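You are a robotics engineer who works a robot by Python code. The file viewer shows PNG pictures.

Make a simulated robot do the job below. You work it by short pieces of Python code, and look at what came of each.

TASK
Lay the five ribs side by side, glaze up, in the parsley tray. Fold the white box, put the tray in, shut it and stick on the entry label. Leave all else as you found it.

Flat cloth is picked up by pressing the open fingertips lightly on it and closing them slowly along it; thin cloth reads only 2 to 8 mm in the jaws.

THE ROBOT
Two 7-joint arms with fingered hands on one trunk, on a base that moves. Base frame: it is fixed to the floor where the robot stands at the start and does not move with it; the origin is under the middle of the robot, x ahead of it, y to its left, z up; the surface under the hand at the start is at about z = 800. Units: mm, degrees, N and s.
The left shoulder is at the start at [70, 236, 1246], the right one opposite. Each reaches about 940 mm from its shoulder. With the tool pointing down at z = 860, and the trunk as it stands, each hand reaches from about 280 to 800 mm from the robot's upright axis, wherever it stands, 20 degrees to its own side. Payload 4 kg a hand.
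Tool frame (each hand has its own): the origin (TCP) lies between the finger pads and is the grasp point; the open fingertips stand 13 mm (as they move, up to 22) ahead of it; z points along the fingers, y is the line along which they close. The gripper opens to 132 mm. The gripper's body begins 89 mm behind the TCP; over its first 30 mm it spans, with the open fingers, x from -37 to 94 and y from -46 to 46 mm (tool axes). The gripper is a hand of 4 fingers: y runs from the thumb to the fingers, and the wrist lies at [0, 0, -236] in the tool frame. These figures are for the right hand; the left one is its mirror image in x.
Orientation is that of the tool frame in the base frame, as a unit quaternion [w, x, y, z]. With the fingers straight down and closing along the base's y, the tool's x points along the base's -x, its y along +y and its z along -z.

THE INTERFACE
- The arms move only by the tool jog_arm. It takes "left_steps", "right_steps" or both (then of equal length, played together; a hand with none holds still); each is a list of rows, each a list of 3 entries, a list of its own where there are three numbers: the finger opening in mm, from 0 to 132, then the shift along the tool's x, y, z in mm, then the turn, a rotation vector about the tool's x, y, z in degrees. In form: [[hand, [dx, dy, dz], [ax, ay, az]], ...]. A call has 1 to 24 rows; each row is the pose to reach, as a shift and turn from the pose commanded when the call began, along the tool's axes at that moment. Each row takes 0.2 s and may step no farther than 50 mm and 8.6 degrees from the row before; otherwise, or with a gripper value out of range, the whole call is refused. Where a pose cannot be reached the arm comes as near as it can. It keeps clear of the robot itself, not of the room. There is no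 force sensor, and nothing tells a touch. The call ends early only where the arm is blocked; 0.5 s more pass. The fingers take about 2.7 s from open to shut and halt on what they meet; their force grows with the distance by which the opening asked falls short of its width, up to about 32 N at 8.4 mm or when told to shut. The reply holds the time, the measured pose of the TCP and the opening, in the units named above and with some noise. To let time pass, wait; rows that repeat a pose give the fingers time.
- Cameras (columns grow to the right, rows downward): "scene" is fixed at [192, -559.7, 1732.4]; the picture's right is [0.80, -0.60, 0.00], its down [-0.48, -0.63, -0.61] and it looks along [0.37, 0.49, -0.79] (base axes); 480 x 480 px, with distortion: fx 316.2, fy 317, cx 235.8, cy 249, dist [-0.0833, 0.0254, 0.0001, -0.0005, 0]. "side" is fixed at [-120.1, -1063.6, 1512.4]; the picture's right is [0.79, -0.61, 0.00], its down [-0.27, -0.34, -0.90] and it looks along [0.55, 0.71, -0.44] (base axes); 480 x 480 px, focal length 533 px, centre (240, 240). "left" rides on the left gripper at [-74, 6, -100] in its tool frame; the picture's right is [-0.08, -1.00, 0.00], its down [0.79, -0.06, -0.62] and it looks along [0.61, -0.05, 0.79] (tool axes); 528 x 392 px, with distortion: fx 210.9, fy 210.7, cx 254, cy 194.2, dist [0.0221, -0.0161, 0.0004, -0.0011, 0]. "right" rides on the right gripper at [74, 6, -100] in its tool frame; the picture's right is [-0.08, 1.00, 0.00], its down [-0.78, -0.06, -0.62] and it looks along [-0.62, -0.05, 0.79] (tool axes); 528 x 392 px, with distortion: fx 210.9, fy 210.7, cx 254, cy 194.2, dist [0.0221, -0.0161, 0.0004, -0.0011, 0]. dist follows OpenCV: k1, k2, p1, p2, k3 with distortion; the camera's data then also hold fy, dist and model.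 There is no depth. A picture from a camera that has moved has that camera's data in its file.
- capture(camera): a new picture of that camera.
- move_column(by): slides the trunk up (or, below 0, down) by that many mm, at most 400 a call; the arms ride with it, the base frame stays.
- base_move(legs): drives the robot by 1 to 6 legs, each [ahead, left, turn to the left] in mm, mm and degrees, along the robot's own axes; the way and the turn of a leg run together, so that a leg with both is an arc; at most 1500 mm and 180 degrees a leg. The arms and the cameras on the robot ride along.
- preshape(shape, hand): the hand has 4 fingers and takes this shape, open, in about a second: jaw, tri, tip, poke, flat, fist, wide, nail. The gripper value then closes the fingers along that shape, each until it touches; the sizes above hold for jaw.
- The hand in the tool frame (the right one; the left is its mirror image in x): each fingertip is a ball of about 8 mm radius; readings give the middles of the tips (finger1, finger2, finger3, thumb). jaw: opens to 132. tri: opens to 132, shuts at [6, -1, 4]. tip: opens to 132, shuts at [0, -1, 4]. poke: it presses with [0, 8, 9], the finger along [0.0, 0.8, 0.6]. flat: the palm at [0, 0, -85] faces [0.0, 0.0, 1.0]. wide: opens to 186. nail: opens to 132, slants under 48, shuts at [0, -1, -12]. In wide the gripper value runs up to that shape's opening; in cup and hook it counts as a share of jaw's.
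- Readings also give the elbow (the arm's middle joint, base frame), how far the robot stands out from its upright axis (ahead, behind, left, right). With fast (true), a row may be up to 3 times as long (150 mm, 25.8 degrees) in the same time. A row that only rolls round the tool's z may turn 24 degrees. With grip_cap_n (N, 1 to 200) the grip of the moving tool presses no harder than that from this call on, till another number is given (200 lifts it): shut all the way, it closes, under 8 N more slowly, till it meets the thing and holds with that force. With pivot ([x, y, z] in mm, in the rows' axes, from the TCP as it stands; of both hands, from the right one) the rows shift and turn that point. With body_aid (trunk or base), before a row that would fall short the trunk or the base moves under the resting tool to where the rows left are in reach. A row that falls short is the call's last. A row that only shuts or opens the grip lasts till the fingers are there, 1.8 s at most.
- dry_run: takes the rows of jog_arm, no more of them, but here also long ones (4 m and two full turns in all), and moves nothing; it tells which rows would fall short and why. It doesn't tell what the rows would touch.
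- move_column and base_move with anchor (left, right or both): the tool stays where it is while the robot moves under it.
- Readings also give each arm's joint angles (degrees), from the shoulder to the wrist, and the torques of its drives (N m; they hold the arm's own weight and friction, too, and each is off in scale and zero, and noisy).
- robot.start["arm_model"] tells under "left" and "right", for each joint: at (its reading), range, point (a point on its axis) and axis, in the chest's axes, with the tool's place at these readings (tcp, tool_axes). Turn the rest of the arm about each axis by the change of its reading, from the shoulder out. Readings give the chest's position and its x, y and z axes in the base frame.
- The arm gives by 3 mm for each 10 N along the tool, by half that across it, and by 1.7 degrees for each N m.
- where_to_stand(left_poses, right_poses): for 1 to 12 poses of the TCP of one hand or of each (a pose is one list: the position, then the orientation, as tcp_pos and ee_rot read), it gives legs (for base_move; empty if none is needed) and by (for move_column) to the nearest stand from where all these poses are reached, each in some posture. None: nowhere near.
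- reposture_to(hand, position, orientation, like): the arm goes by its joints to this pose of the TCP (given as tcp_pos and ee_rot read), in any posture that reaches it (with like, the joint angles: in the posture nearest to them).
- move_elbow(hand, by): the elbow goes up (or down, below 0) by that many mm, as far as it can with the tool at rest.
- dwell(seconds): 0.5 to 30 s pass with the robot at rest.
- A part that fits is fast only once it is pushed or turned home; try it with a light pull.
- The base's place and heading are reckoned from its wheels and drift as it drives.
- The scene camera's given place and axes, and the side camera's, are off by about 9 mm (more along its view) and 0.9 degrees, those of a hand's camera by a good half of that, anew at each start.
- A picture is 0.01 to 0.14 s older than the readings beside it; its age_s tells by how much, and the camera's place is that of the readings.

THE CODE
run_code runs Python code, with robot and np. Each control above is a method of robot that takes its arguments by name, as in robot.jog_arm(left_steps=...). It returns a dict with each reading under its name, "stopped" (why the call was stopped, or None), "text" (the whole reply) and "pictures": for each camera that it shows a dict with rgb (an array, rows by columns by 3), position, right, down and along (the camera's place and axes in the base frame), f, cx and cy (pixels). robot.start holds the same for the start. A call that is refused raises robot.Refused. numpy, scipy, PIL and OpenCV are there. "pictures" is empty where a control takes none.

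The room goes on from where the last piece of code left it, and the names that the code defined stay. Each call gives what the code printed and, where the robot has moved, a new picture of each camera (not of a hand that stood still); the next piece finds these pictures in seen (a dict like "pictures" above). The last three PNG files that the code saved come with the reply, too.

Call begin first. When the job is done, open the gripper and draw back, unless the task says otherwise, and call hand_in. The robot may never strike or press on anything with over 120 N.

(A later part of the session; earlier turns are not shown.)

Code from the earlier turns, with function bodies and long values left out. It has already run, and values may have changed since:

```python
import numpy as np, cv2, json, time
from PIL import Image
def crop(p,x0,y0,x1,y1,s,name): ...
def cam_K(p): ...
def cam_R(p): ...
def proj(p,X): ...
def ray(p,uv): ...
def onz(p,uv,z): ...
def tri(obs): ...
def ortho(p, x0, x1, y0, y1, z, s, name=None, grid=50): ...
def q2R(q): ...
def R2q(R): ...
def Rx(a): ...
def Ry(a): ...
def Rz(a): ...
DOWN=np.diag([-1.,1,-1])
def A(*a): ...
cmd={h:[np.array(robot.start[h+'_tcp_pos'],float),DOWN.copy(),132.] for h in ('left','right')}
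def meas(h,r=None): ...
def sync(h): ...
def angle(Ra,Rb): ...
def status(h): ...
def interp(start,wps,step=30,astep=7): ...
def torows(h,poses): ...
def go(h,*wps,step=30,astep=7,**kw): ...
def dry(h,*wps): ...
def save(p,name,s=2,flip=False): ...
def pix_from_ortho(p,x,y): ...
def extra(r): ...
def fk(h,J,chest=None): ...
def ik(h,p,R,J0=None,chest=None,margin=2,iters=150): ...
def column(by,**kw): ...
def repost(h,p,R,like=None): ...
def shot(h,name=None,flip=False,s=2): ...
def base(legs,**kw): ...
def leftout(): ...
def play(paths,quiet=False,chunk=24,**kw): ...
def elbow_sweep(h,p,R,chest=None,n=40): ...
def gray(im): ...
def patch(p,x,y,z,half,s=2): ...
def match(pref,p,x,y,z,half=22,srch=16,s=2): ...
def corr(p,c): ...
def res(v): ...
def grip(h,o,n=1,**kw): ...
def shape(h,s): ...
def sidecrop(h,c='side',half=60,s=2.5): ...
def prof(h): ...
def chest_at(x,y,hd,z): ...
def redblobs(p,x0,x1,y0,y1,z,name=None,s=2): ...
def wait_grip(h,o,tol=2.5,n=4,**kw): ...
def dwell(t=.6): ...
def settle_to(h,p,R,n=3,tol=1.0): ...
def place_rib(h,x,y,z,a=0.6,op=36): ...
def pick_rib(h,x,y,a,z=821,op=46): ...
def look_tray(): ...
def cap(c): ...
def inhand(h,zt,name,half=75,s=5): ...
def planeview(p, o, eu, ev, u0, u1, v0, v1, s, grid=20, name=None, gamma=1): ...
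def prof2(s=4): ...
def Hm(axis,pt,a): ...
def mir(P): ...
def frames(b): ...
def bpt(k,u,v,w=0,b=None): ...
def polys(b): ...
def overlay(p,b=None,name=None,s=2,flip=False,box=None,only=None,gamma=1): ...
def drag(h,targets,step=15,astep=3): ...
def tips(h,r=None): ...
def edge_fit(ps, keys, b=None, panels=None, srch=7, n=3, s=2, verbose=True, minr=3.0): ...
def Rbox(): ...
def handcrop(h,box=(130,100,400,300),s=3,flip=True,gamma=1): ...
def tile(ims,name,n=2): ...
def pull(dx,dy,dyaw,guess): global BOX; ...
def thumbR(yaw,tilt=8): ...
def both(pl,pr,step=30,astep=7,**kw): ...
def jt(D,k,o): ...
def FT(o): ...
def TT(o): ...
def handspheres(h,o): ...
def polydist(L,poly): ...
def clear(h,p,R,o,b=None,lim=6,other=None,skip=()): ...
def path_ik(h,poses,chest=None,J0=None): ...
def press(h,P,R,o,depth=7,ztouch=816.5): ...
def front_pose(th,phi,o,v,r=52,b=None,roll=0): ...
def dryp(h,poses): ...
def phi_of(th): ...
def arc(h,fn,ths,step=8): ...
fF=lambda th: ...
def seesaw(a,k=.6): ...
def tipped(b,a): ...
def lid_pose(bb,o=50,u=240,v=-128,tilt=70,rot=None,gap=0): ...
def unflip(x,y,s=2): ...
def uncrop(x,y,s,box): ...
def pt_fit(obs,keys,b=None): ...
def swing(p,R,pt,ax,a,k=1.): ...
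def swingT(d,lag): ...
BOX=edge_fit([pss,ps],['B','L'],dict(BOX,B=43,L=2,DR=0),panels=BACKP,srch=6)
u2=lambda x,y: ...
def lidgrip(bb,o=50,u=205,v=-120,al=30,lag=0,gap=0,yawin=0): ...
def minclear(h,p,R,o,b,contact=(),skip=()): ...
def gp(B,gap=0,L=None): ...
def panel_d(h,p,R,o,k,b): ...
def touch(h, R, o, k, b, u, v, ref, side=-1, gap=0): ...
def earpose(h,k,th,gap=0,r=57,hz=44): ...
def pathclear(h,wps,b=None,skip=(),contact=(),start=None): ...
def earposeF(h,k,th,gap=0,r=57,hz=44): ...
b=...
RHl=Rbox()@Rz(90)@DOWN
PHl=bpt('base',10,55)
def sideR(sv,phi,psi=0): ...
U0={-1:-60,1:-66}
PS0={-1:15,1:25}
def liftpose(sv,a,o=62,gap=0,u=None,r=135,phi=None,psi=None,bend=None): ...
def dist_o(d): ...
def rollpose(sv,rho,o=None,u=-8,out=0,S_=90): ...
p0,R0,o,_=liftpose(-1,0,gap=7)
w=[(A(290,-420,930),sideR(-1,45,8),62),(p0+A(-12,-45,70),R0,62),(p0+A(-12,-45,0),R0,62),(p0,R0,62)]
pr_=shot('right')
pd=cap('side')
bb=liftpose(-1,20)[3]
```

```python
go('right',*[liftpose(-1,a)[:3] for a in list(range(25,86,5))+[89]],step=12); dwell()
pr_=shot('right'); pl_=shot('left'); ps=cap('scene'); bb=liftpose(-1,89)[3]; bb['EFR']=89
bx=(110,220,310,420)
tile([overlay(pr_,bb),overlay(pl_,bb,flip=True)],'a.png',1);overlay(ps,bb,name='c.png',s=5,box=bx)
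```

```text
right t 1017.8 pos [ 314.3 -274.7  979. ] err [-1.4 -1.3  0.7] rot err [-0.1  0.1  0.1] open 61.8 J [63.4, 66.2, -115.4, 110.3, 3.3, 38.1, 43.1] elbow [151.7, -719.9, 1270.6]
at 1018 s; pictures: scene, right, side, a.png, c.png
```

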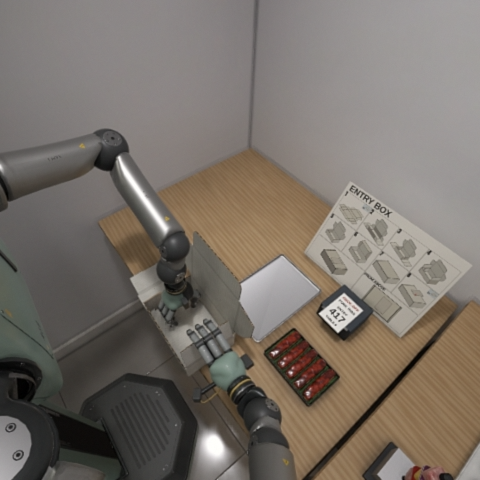

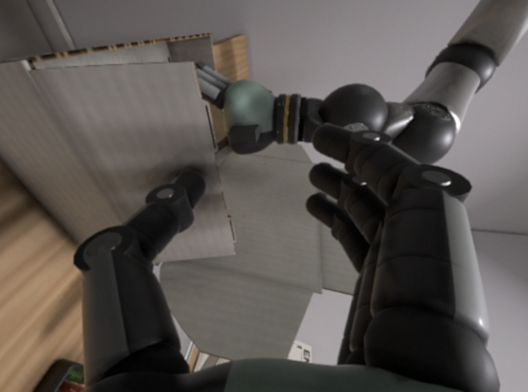

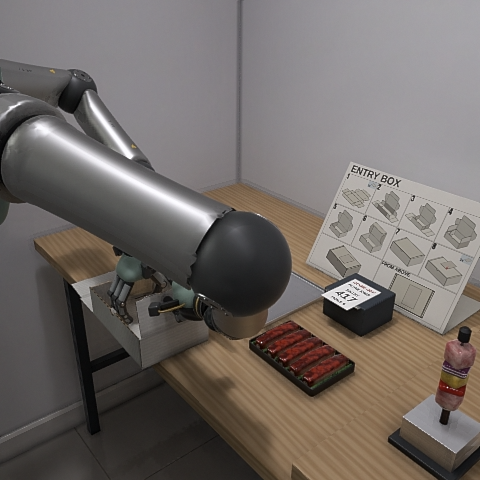

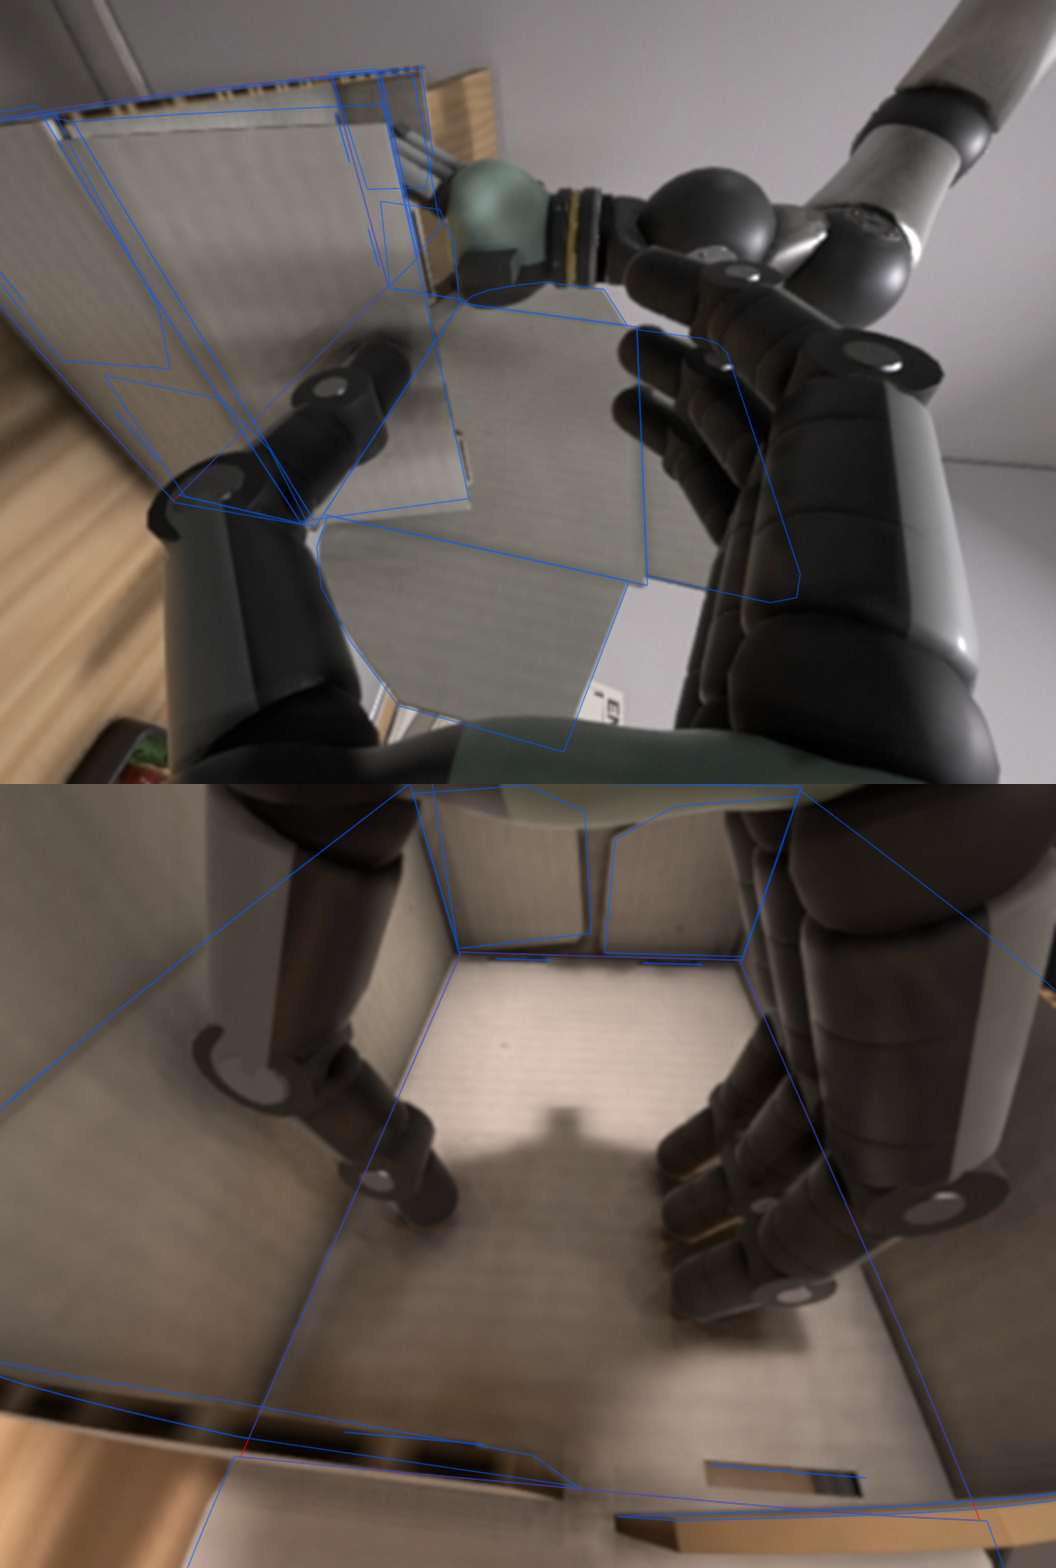

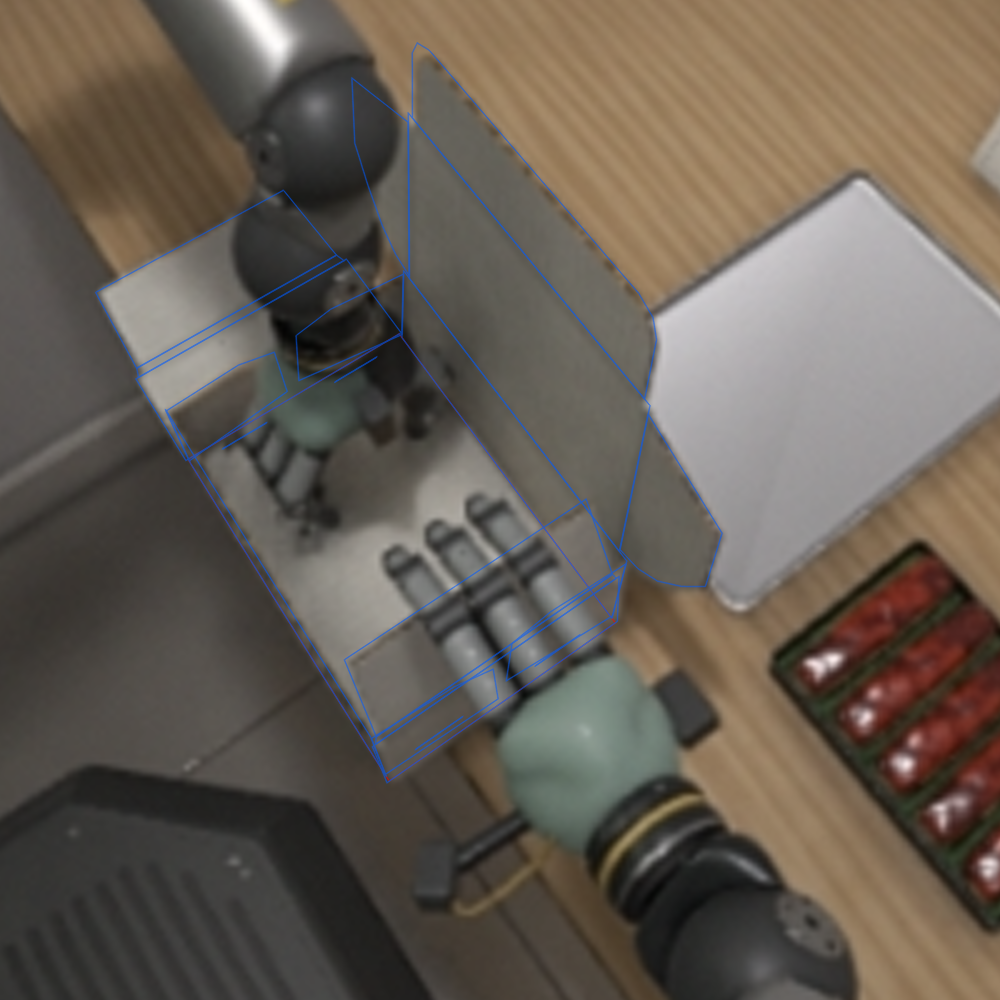

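```python
def slidepose(sv,zT,phi,o=62,inw=0,u=-8):
    c=bpt('base',u,sv*(134.7-inw),zT); R=sideR(sv,phi); return c-R@TT(o),R,o
w=[slidepose(-1,112,92,inw=5),slidepose(-1,88,98,inw=1),slidepose(-1,66,97),rollpose(-1,0,o=62)[:3]]
bb=dict(BOX,SR=90,PR=0,IR=0,EFR=90)
for x in w: print(x[0].round(),clear('right',*x,bb,lim=12))
dryp('right',[x[:2] for x in w])
go('right',*w,step=10,astep=4); dwell()
pr_=shot('right'); im1=overlay(pr_,bb)
go('right',*[rollpose(-1,r,o=62)[:3] for r in range(10,91,10)],step=10,astep=4); dwell()
bb=rollpose(-1,90)[3]; bb['EFR']=90
pr_=shot('right'); pl_=shot('left'); ps=cap('scene')
tile([im1,overlay(pr_,bb)],'a.png',1);overlay(ps,bb,name='c.png',s=5,box=bx); overlay(pl_,bb,flip=True,name='b.png')
```

```text
[ 315. -294.  955.] {'IR': ('thtip', -5.0)}
[ 315. -302.  930.] {'SR': ('thtip', 7.6), 'PR': ('thtip', 2.1), 'IR': ('thtip', -1.0)}
[ 315. -302.  908.] {'EFR': ('thtip', 6.0), 'SR': ('thtip', -0.0), 'PR': ('thtip', 2.3), 'IR': ('thtip', 7.3)}
[ 315. -297.  897.] {'EFR': ('thtip', 3.5), 'SR': ('thtip', 0.0), 'PR': ('thtip', 11.6), 'IR': ('f3tip', -1.1)}
every row is in reach
right t 1021.3 pos [ 313.8 -298.1  897.3] err [-1.6 -1.1  0.5] rot err [ 0.2 -0.1 -0.1] open 63.3 J [45.1, 53.9, -112.5, 84.2, 26.7, 58.1, 49.8] elbow [162.9, -677.3, 1190.4]
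right t 1026.0 pos [ 314.4 -260.6  875.8] err [-1.5 -0.9  1.1] rot err [ 0.5 -0.2 -0.1] open 62.3 J [80.0, 47.0, -121.9, 118.6, -30.0, -10.9, 59.1] elbow [258.4, -649.6, 1298.5]
at 1027 s; pictures: scene, right, side, a.png, c.png, b.png
```

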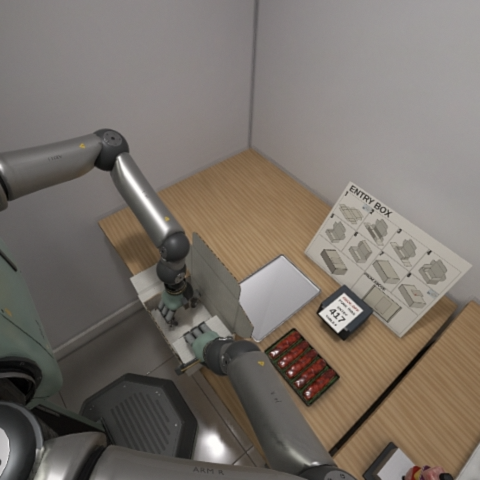

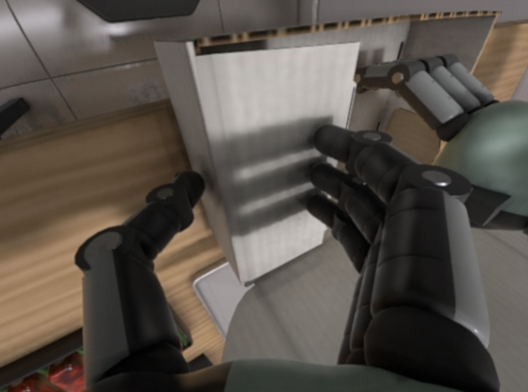

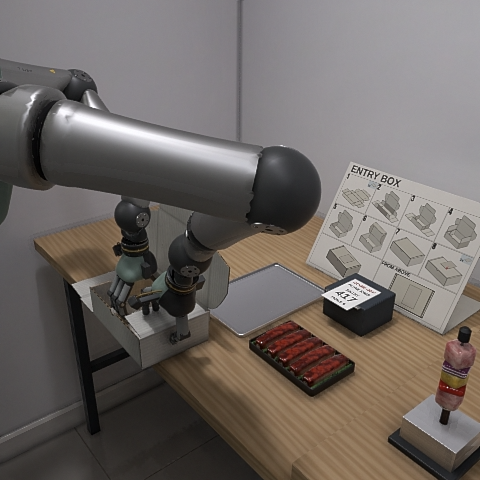

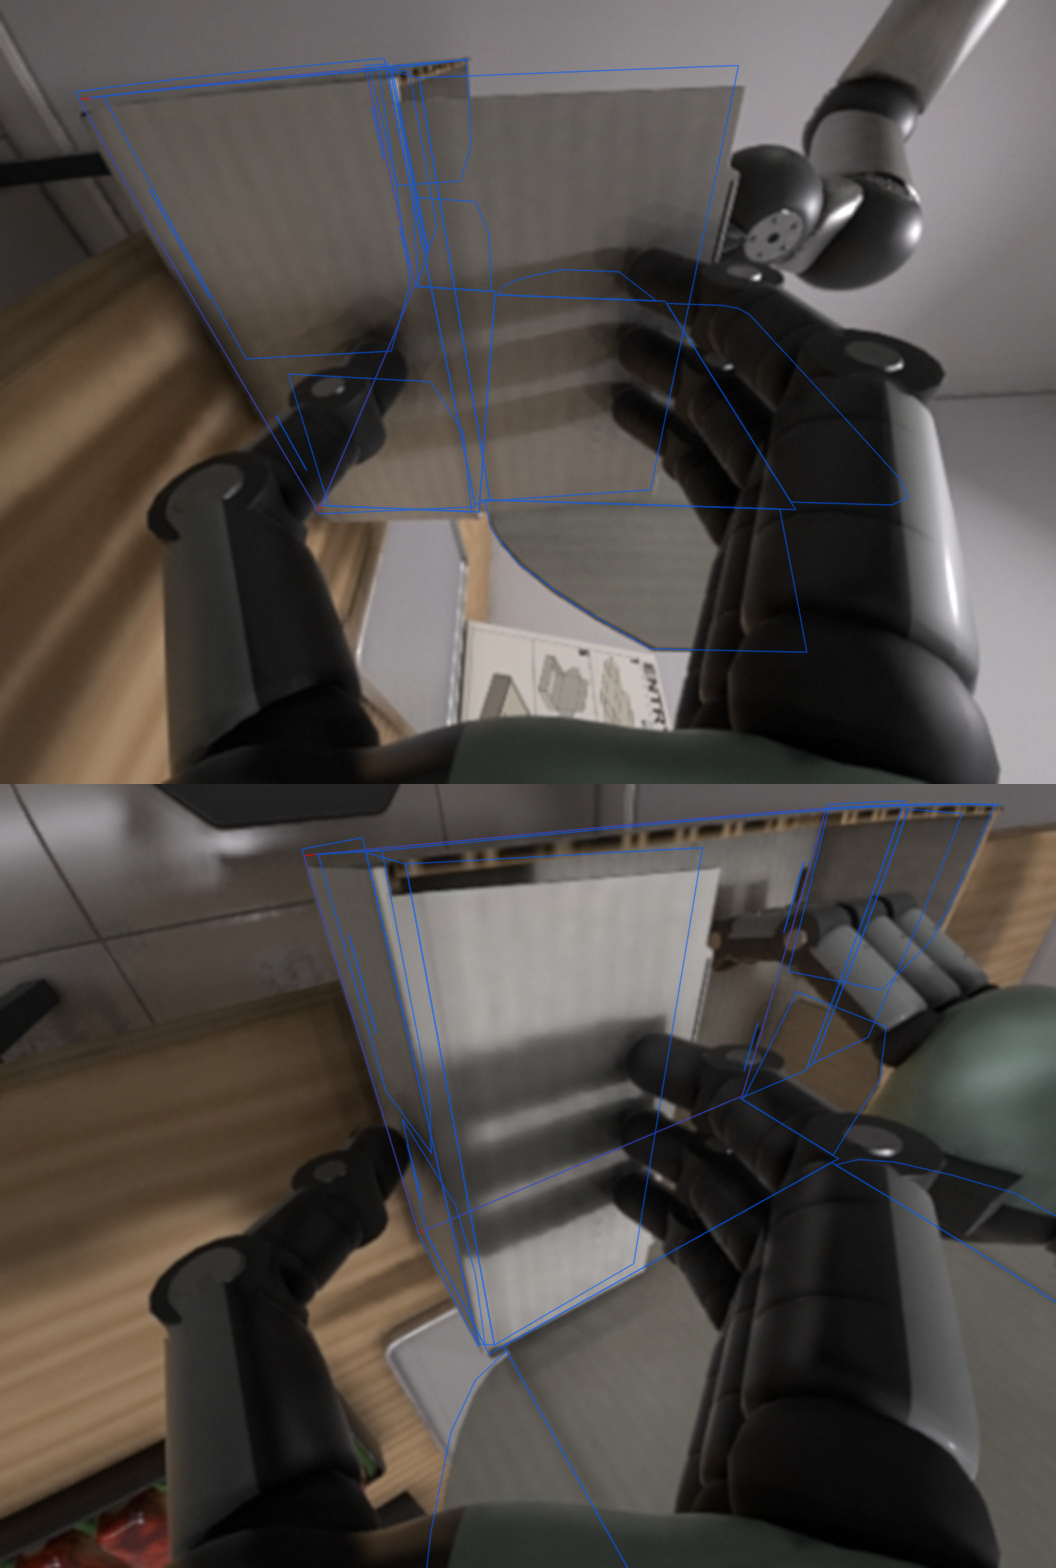

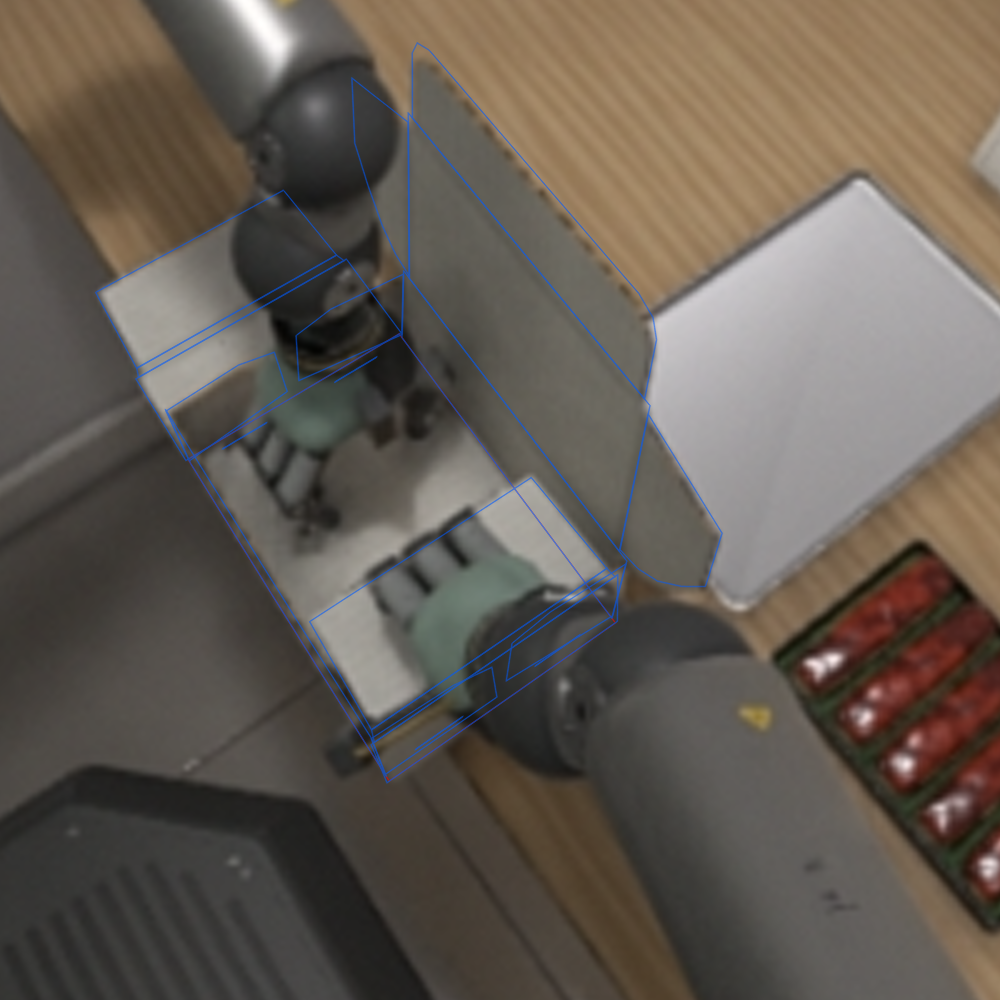

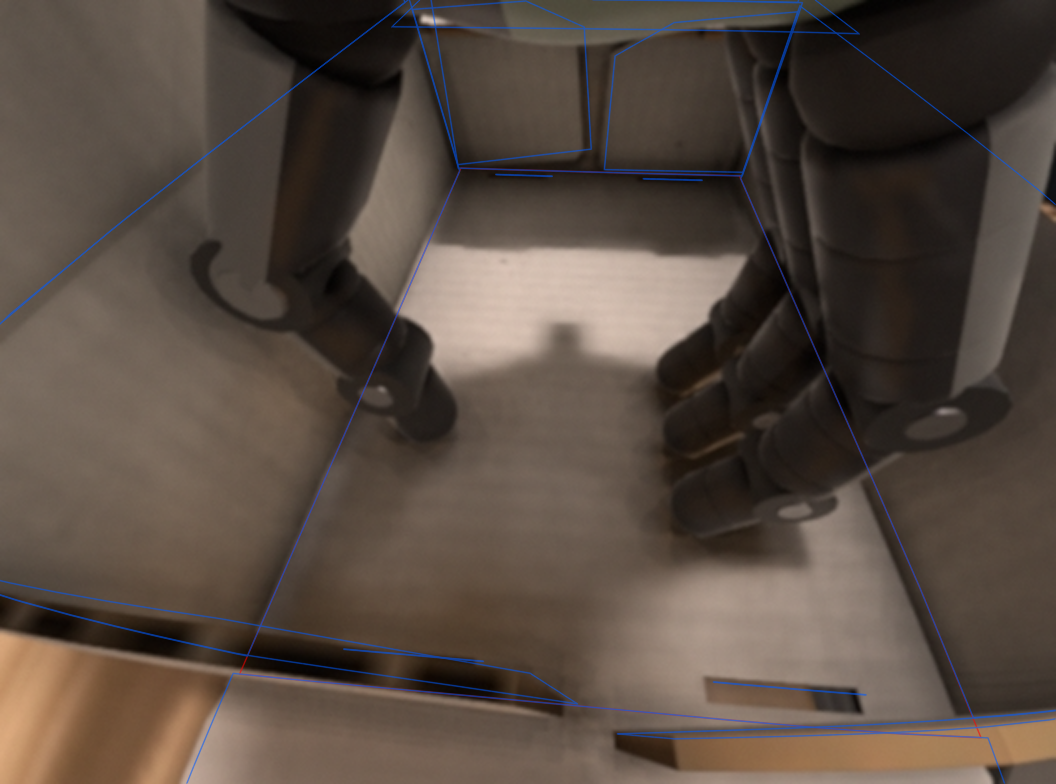

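```python
def rollrows(sv,rhos):
    rows=[]
    for r in rhos:
        p,R,o,bb,oo,phi=rollpose(sv,r); o=float(round(o)); p,R=rollpose(sv,r,o=o)[:2]; rows+=[(p,R,o),(p,R,o)]
    return rows
go('right',rollpose(-1,100,o=62)[:3],step=10,astep=4,quiet=True)
go('right',*rollrows(-1,[112,123,133,142,150,158,165]),step=10,astep=6,grip_cap_n=20); dwell(); status('right')
bb=rollpose(-1,165)[3]; bb['EFR']=90
pr_=shot('right'); pl_=shot('left'); ps=cap('scene'); pd=cap('side')
tile([overlay(pr_,bb,flip=True),overlay(pl_,bb,flip=True)],'a.png',1);overlay(pd,bb,name='c.png',s=5,box=(70,200,270,400))
```

```text
right t 1031.0 pos [ 314.5 -271.8  838. ] err [-1.2  0.9  0.1] rot err [ 0.4 -0.2 -0.4] open 30.0 J [82.7, 15.9, -122.8, 108.2, -64.0, -17.3, 92.3] elbow [346.3, -481.8, 1297.5]
right t 1031.6 pos [ 314.4 -272.1  837.9] err [-1.3  0.6 -0. ] rot err [ 0.4 -0.2 -0.4] open 28.1 J [82.7, 15.9, -122.8, 108.2, -63.9, -17.4, 92.3] elbow [346.3, -481.8, 1297.5]
at 1032 s; pictures: scene, right, side, a.png, c.png
```

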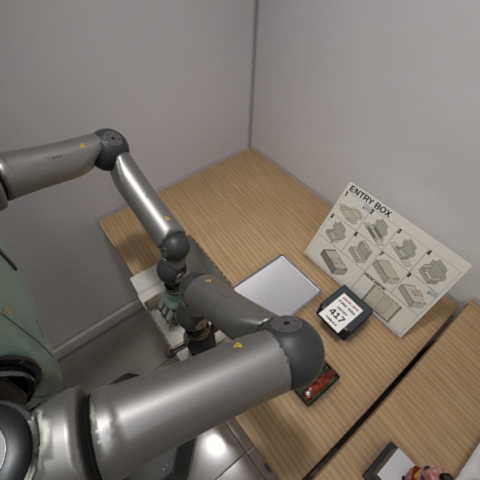

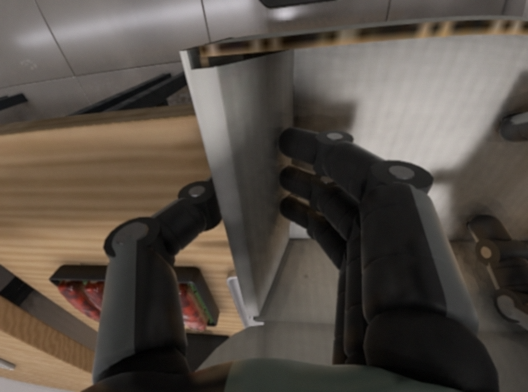

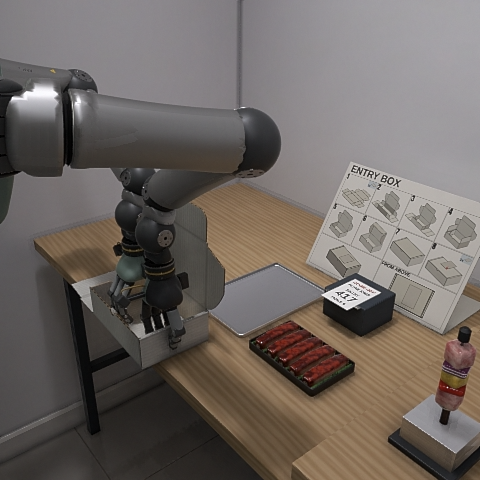

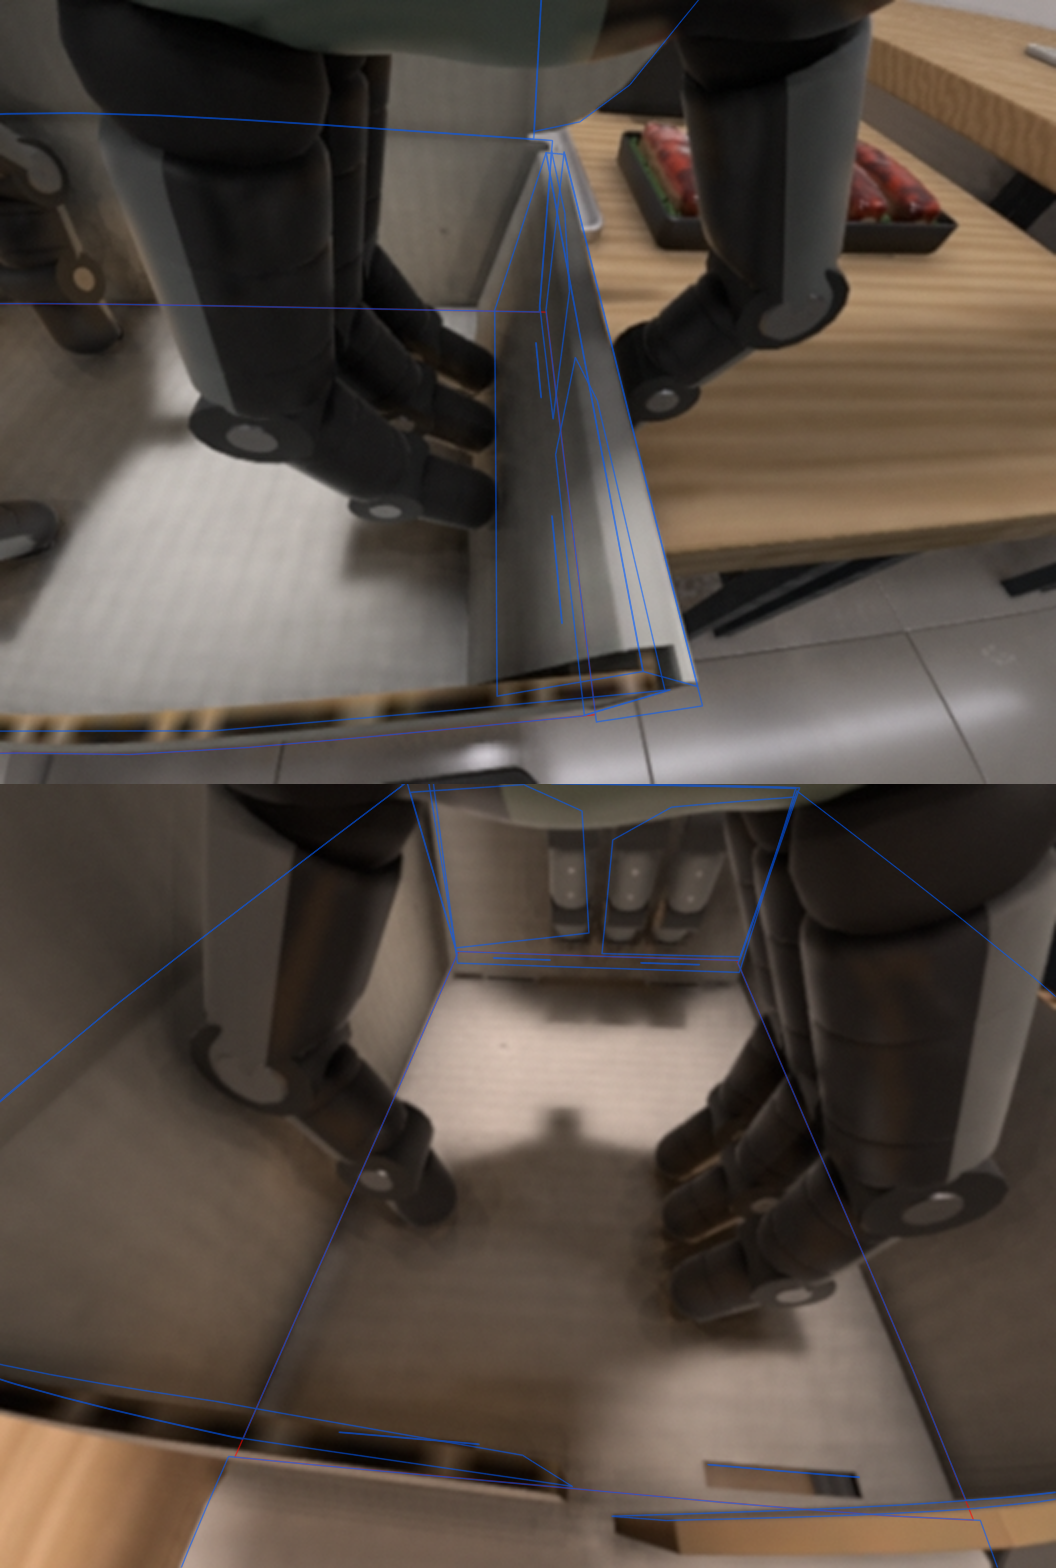

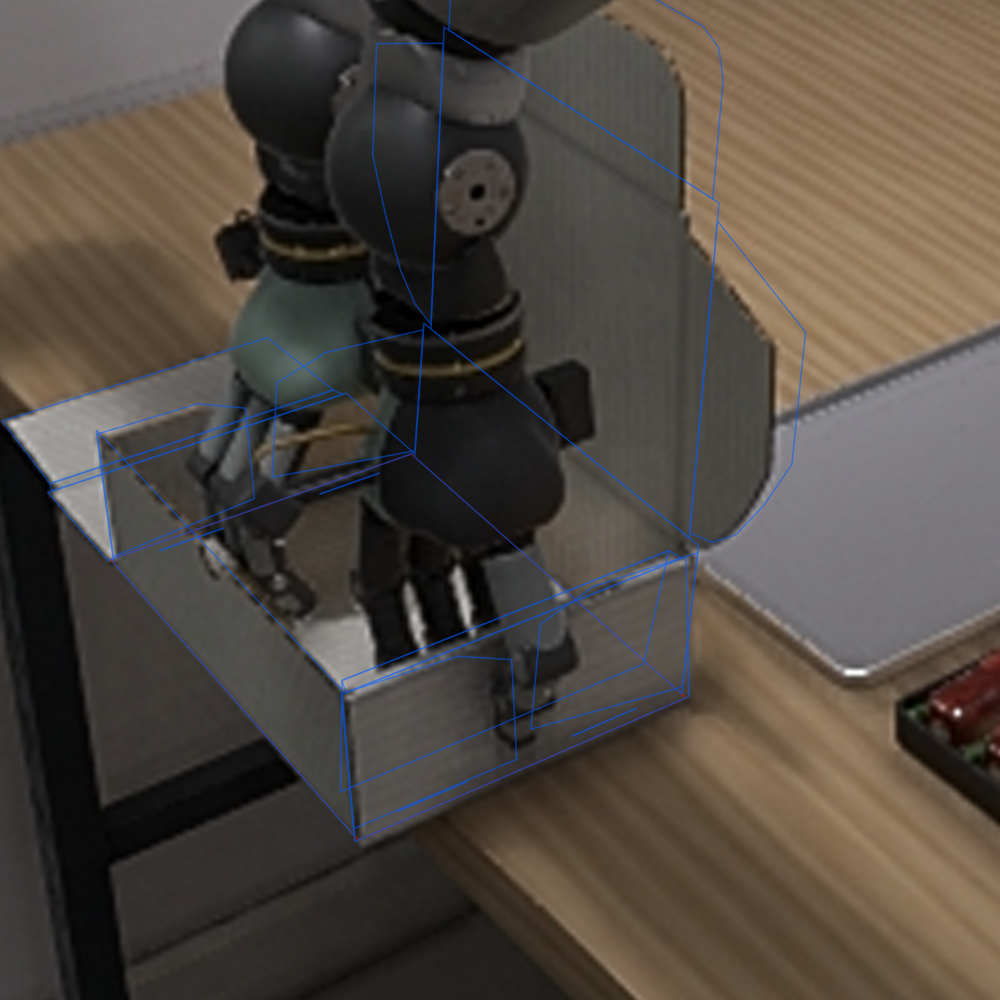

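```python
print(cmd['right'][2])
for i in range(3):
    r=dwell(0.7); print(r['right_opening'],r['right_fingertips'],r['right_tcp_pos'],r['left_tcp_pos'])
a=handcrop('left',box=(130,270,330,370),s=5,gamma=.6); b_=handcrop('right',box=(170,20,370,340),s=3,gamma=.7)
Image.fromarray(a).save('a.png'); Image.fromarray(b_).save('b.png')
```

```text
22.0
24.3 [[23.1, 19.3, 4.8], [-0.3, 19.3, 5.0], [-23.0, 18.8, 5.0], [-0.1, -18.3, 1.9]] [314.5, -272.2, 838.0] [337.3, -104.0, 818.0]
23.6 [[23.1, 19.3, 4.8], [-0.3, 19.3, 5.0], [-23.0, 18.8, 5.0], [0.2, -19.2, 2.6]] [314.5, -272.0, 838.2] [337.2, -104.0, 817.8]
23.3 [[23.1, 19.3, 4.8], [-0.3, 19.3, 5.0], [-23.0, 18.8, 5.0], [0.2, -19.2, 2.6]] [314.6, -272.1, 838.4] [337.3, -104.0, 818.0]
at 1034 s; pictures: scene, right, side, a.png, b.png
```

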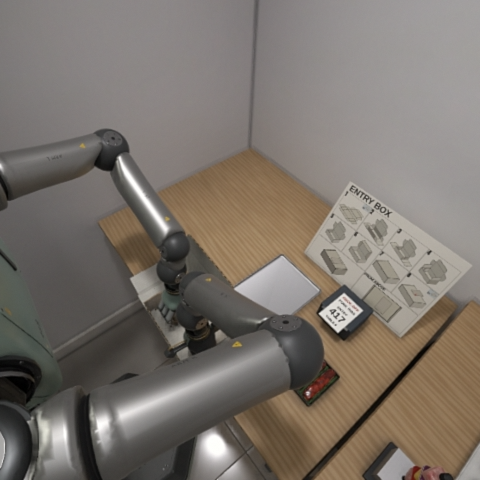

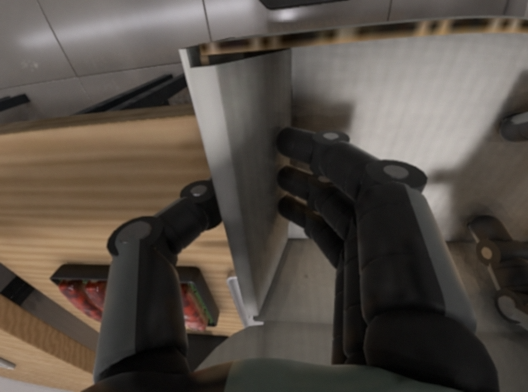

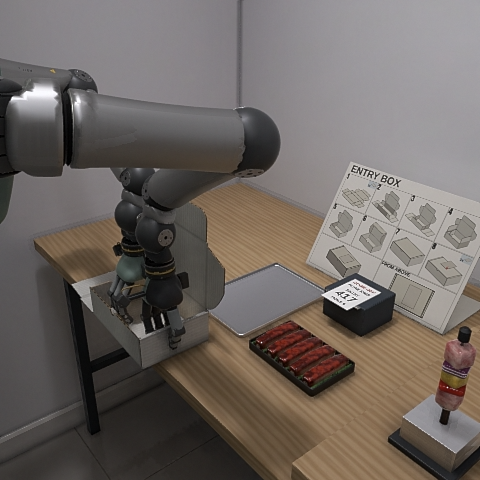

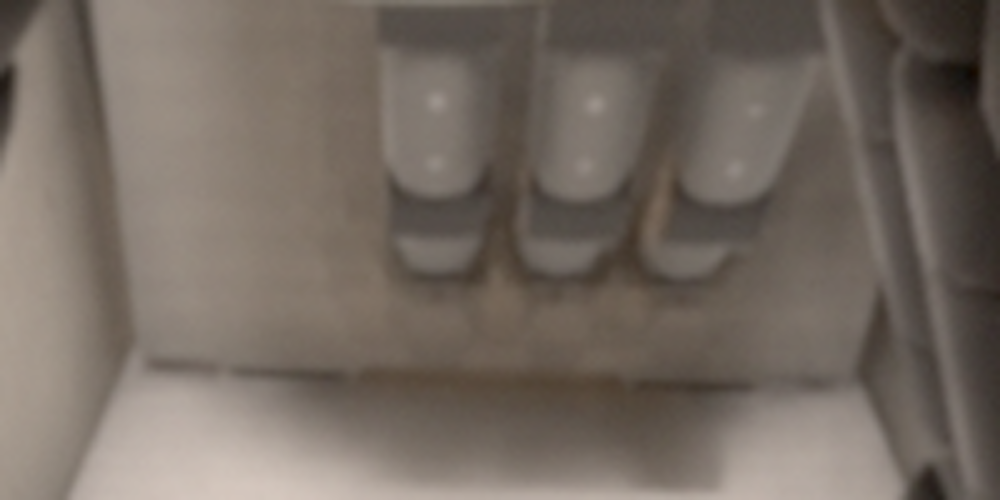

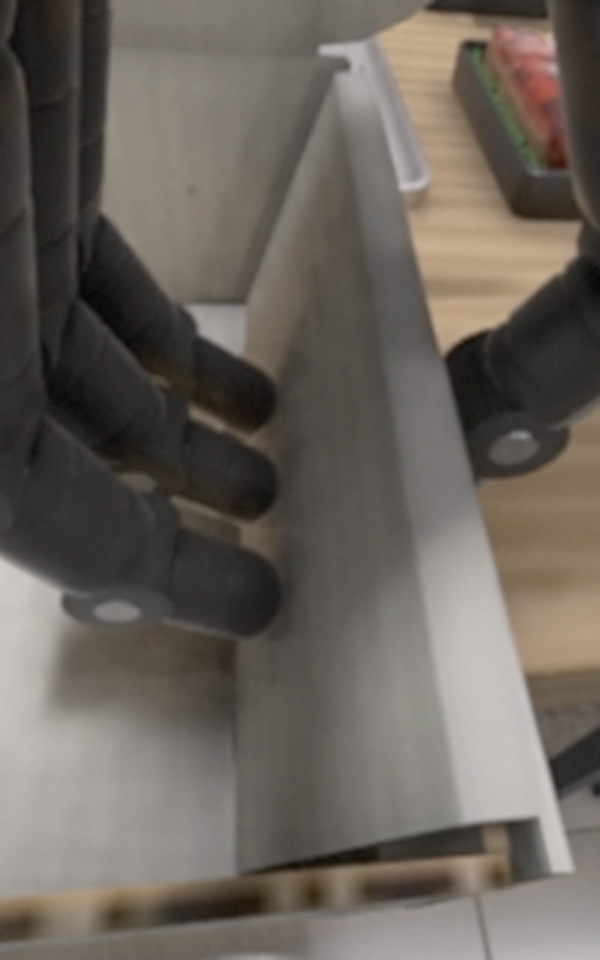

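```python
def closing(h,n=6):
    out=[]
    for i in range(n):
        r=dwell(0.6); out.append(r[h+'_opening'])
    print(out,r[h+'_fingertips'],r[h+'_tcp_pos'])
p,R,o=rollpose(-1,172,o=16)[:3]; go('right',(p,R,16),(p,R,16),quiet=True); closing('right',4)
p,R,o=rollpose(-1,180,o=9)[:3]; go('right',(p,R,9),(p,R,9),quiet=True); closing('right',5)
a1=handcrop('left',box=(130,270,330,370),s=5,gamma=.6); b1=handcrop('right',box=(170,20,370,340),s=3,gamma=.7)
go('right',(p,R,0),(p,R,0),quiet=True); closing('right',5)
a=handcrop('left',box=(130,270,330,370),s=5,gamma=.6); b_=handcrop('right',box=(170,20,370,340),s=3,gamma=.7)
tile([a1,a],'a.png',1); tile([b1,b_],'b.png',2)
```

```text
[21.8, 21.6, 21.6, 21.6] [[23.0, 17.5, 5.4], [-0.5, 17.9, 5.4], [-22.6, 17.5, 5.3], [-0.3, -18.1, 2.2]] [313.9, -272.9, 837.5]
[21.3, 21.3, 21.2, 21.2, 21.1] [[23.0, 17.5, 5.4], [-0.5, 17.9, 5.4], [-23.1, 17.5, 5.3], [0.1, -16.9, 2.5]] [314.0, -274.3, 838.9]
[21.1, 21.1, 21.0, 21.0, 21.0] [[23.0, 17.5, 5.4], [-0.5, 17.9, 5.4], [-23.1, 17.5, 5.3], [0.7, -15.6, 1.9]] [314.0, -274.7, 838.8]
at 1045 s; pictures: scene, side, a.png, b.png
```

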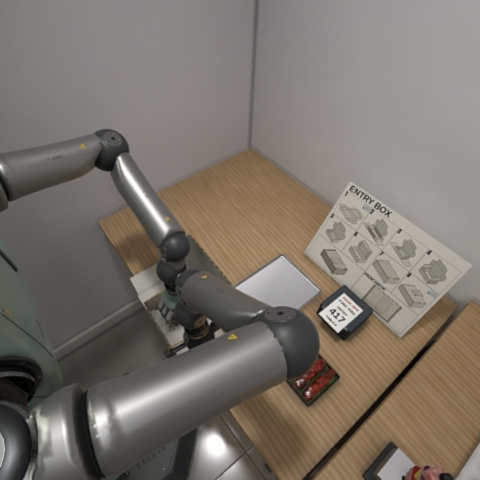

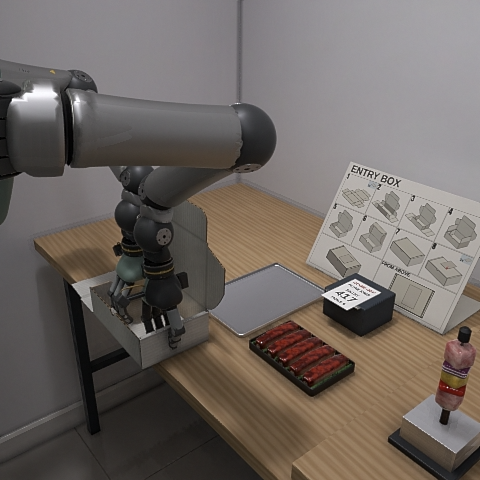

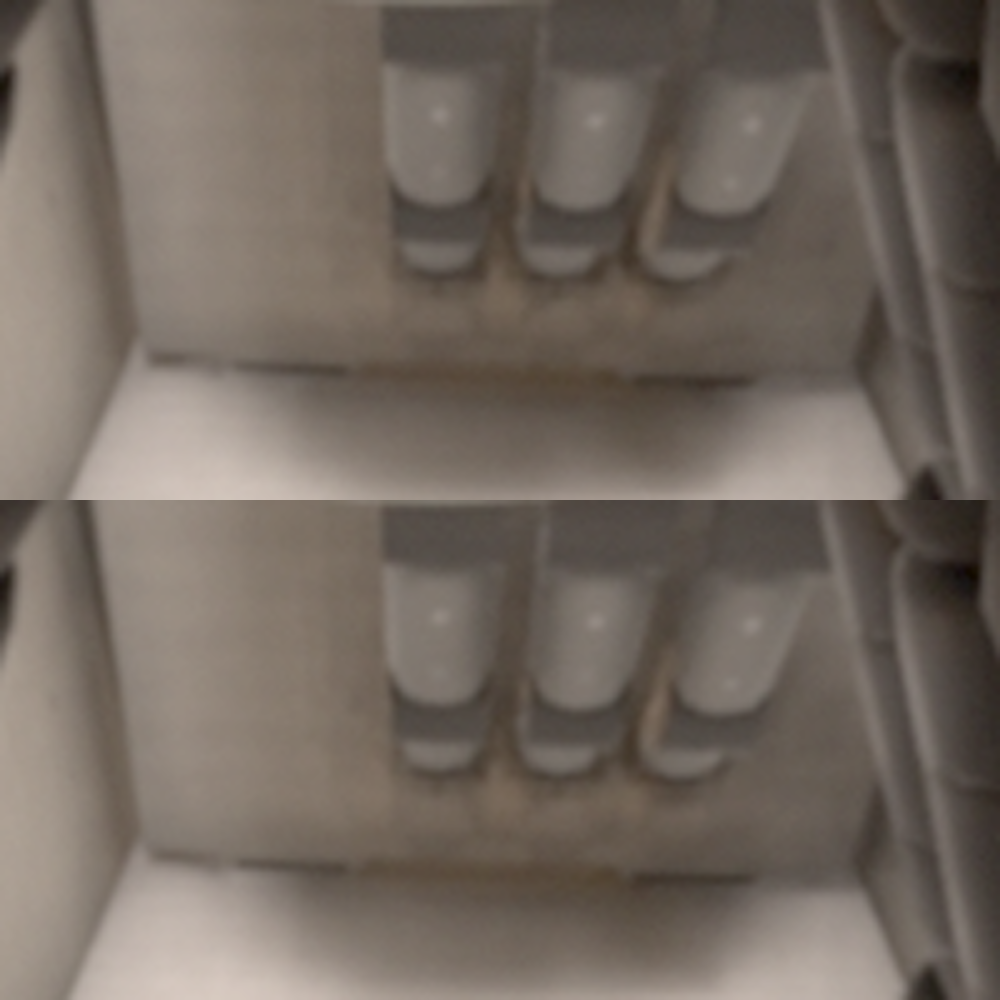

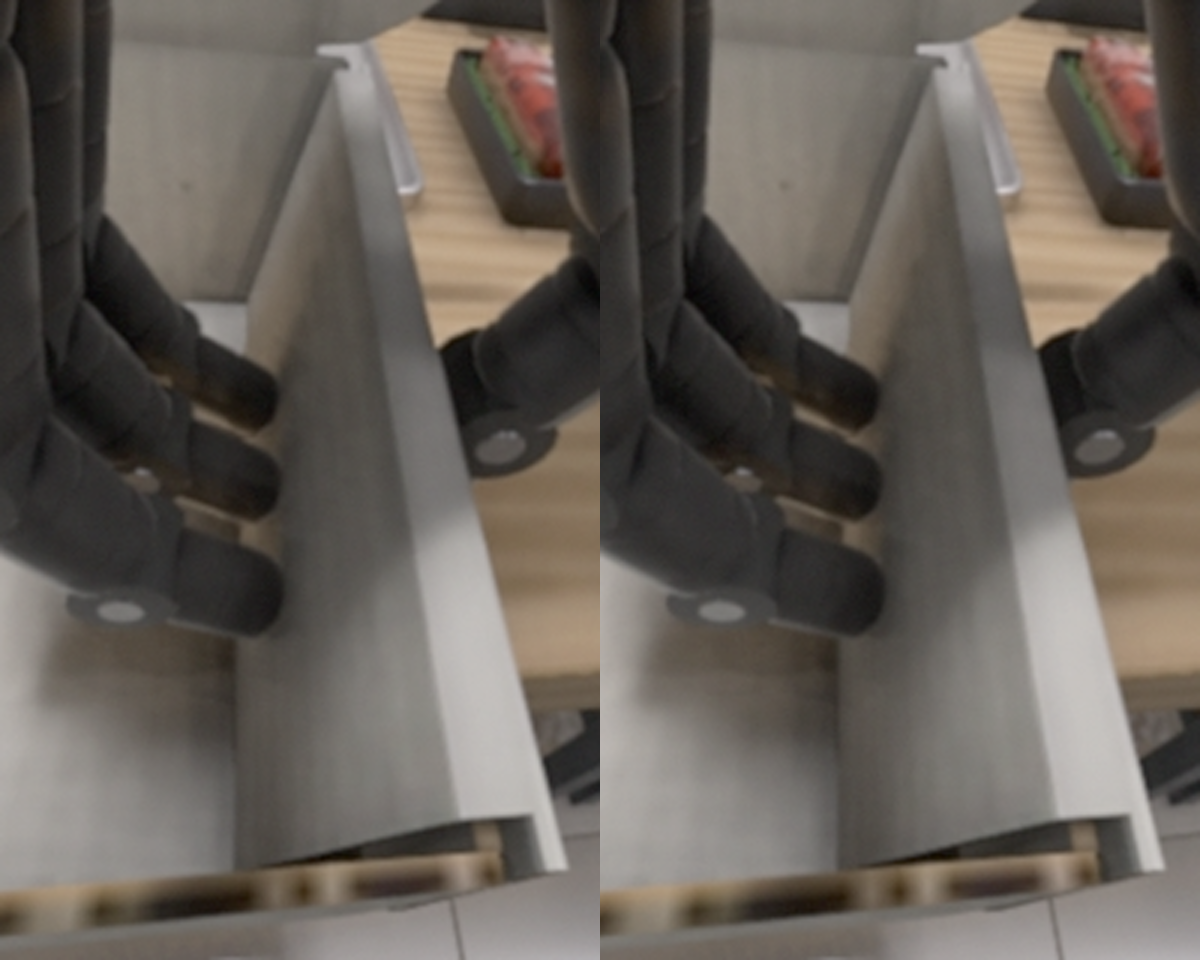

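```python
print(cmd['right'][0]); status('right'); status('left')
p,R,o=cmd['right']
p1=A(p[0],-276.5,840.5); R1=sideR(-1,0)
go('right',(p1,R1,0),step=3,astep=2); closing('right',5)
a=handcrop('left',box=(130,270,330,370),s=5,gamma=.6); b_=handcrop('right',box=(170,20,370,340),s=3,gamma=.7)
tile([a],'a.png',1); tile([b_],'b.png',1)
```

```text
[ 315.63800384 -279.41000301  835.32151847]
right t 1044.6 pos [ 314.  -274.7  838.8] err [-1.6  4.7  3.5] rot err [ 0.8 -0.3 -0. ] open 21.0 J [83.8, 13.8, -123.9, 107.6, -65.2, -16.0, 94.1] elbow [348.2, -467.6, 1302.9]
left t 1044.6 pos [ 337.4 -104.2  818. ] err [1.4 0.1 9.5] rot err [-0.2  0.3 -0. ] open 60.6 J [78.2, 18.0, -118.8, 101.6, -60.1, -17.0, -9.0] elbow [336.9, 138.3, 1272.3]
right t 1046.1 pos [ 313.9 -277.3  839.3] err [-1.7 -0.8 -1.2] rot err [-0.1 -0.3 -0. ] open 17.0 J [83.6, 21.6, -123.6, 111.6, -58.1, -18.5, 87.5] elbow [334.7, -519.1, 1302.5]
[16.2, 15.8, 15.6, 15.4, 15.2] [[23.1, 13.8, 5.1], [0.6, 13.4, 3.7], [-22.6, 13.6, 4.9], [0.2, -12.3, 1.2]] [314.2, -277.8, 839.0]
at 1049 s; pictures: scene, right, side, a.png, b.png
```

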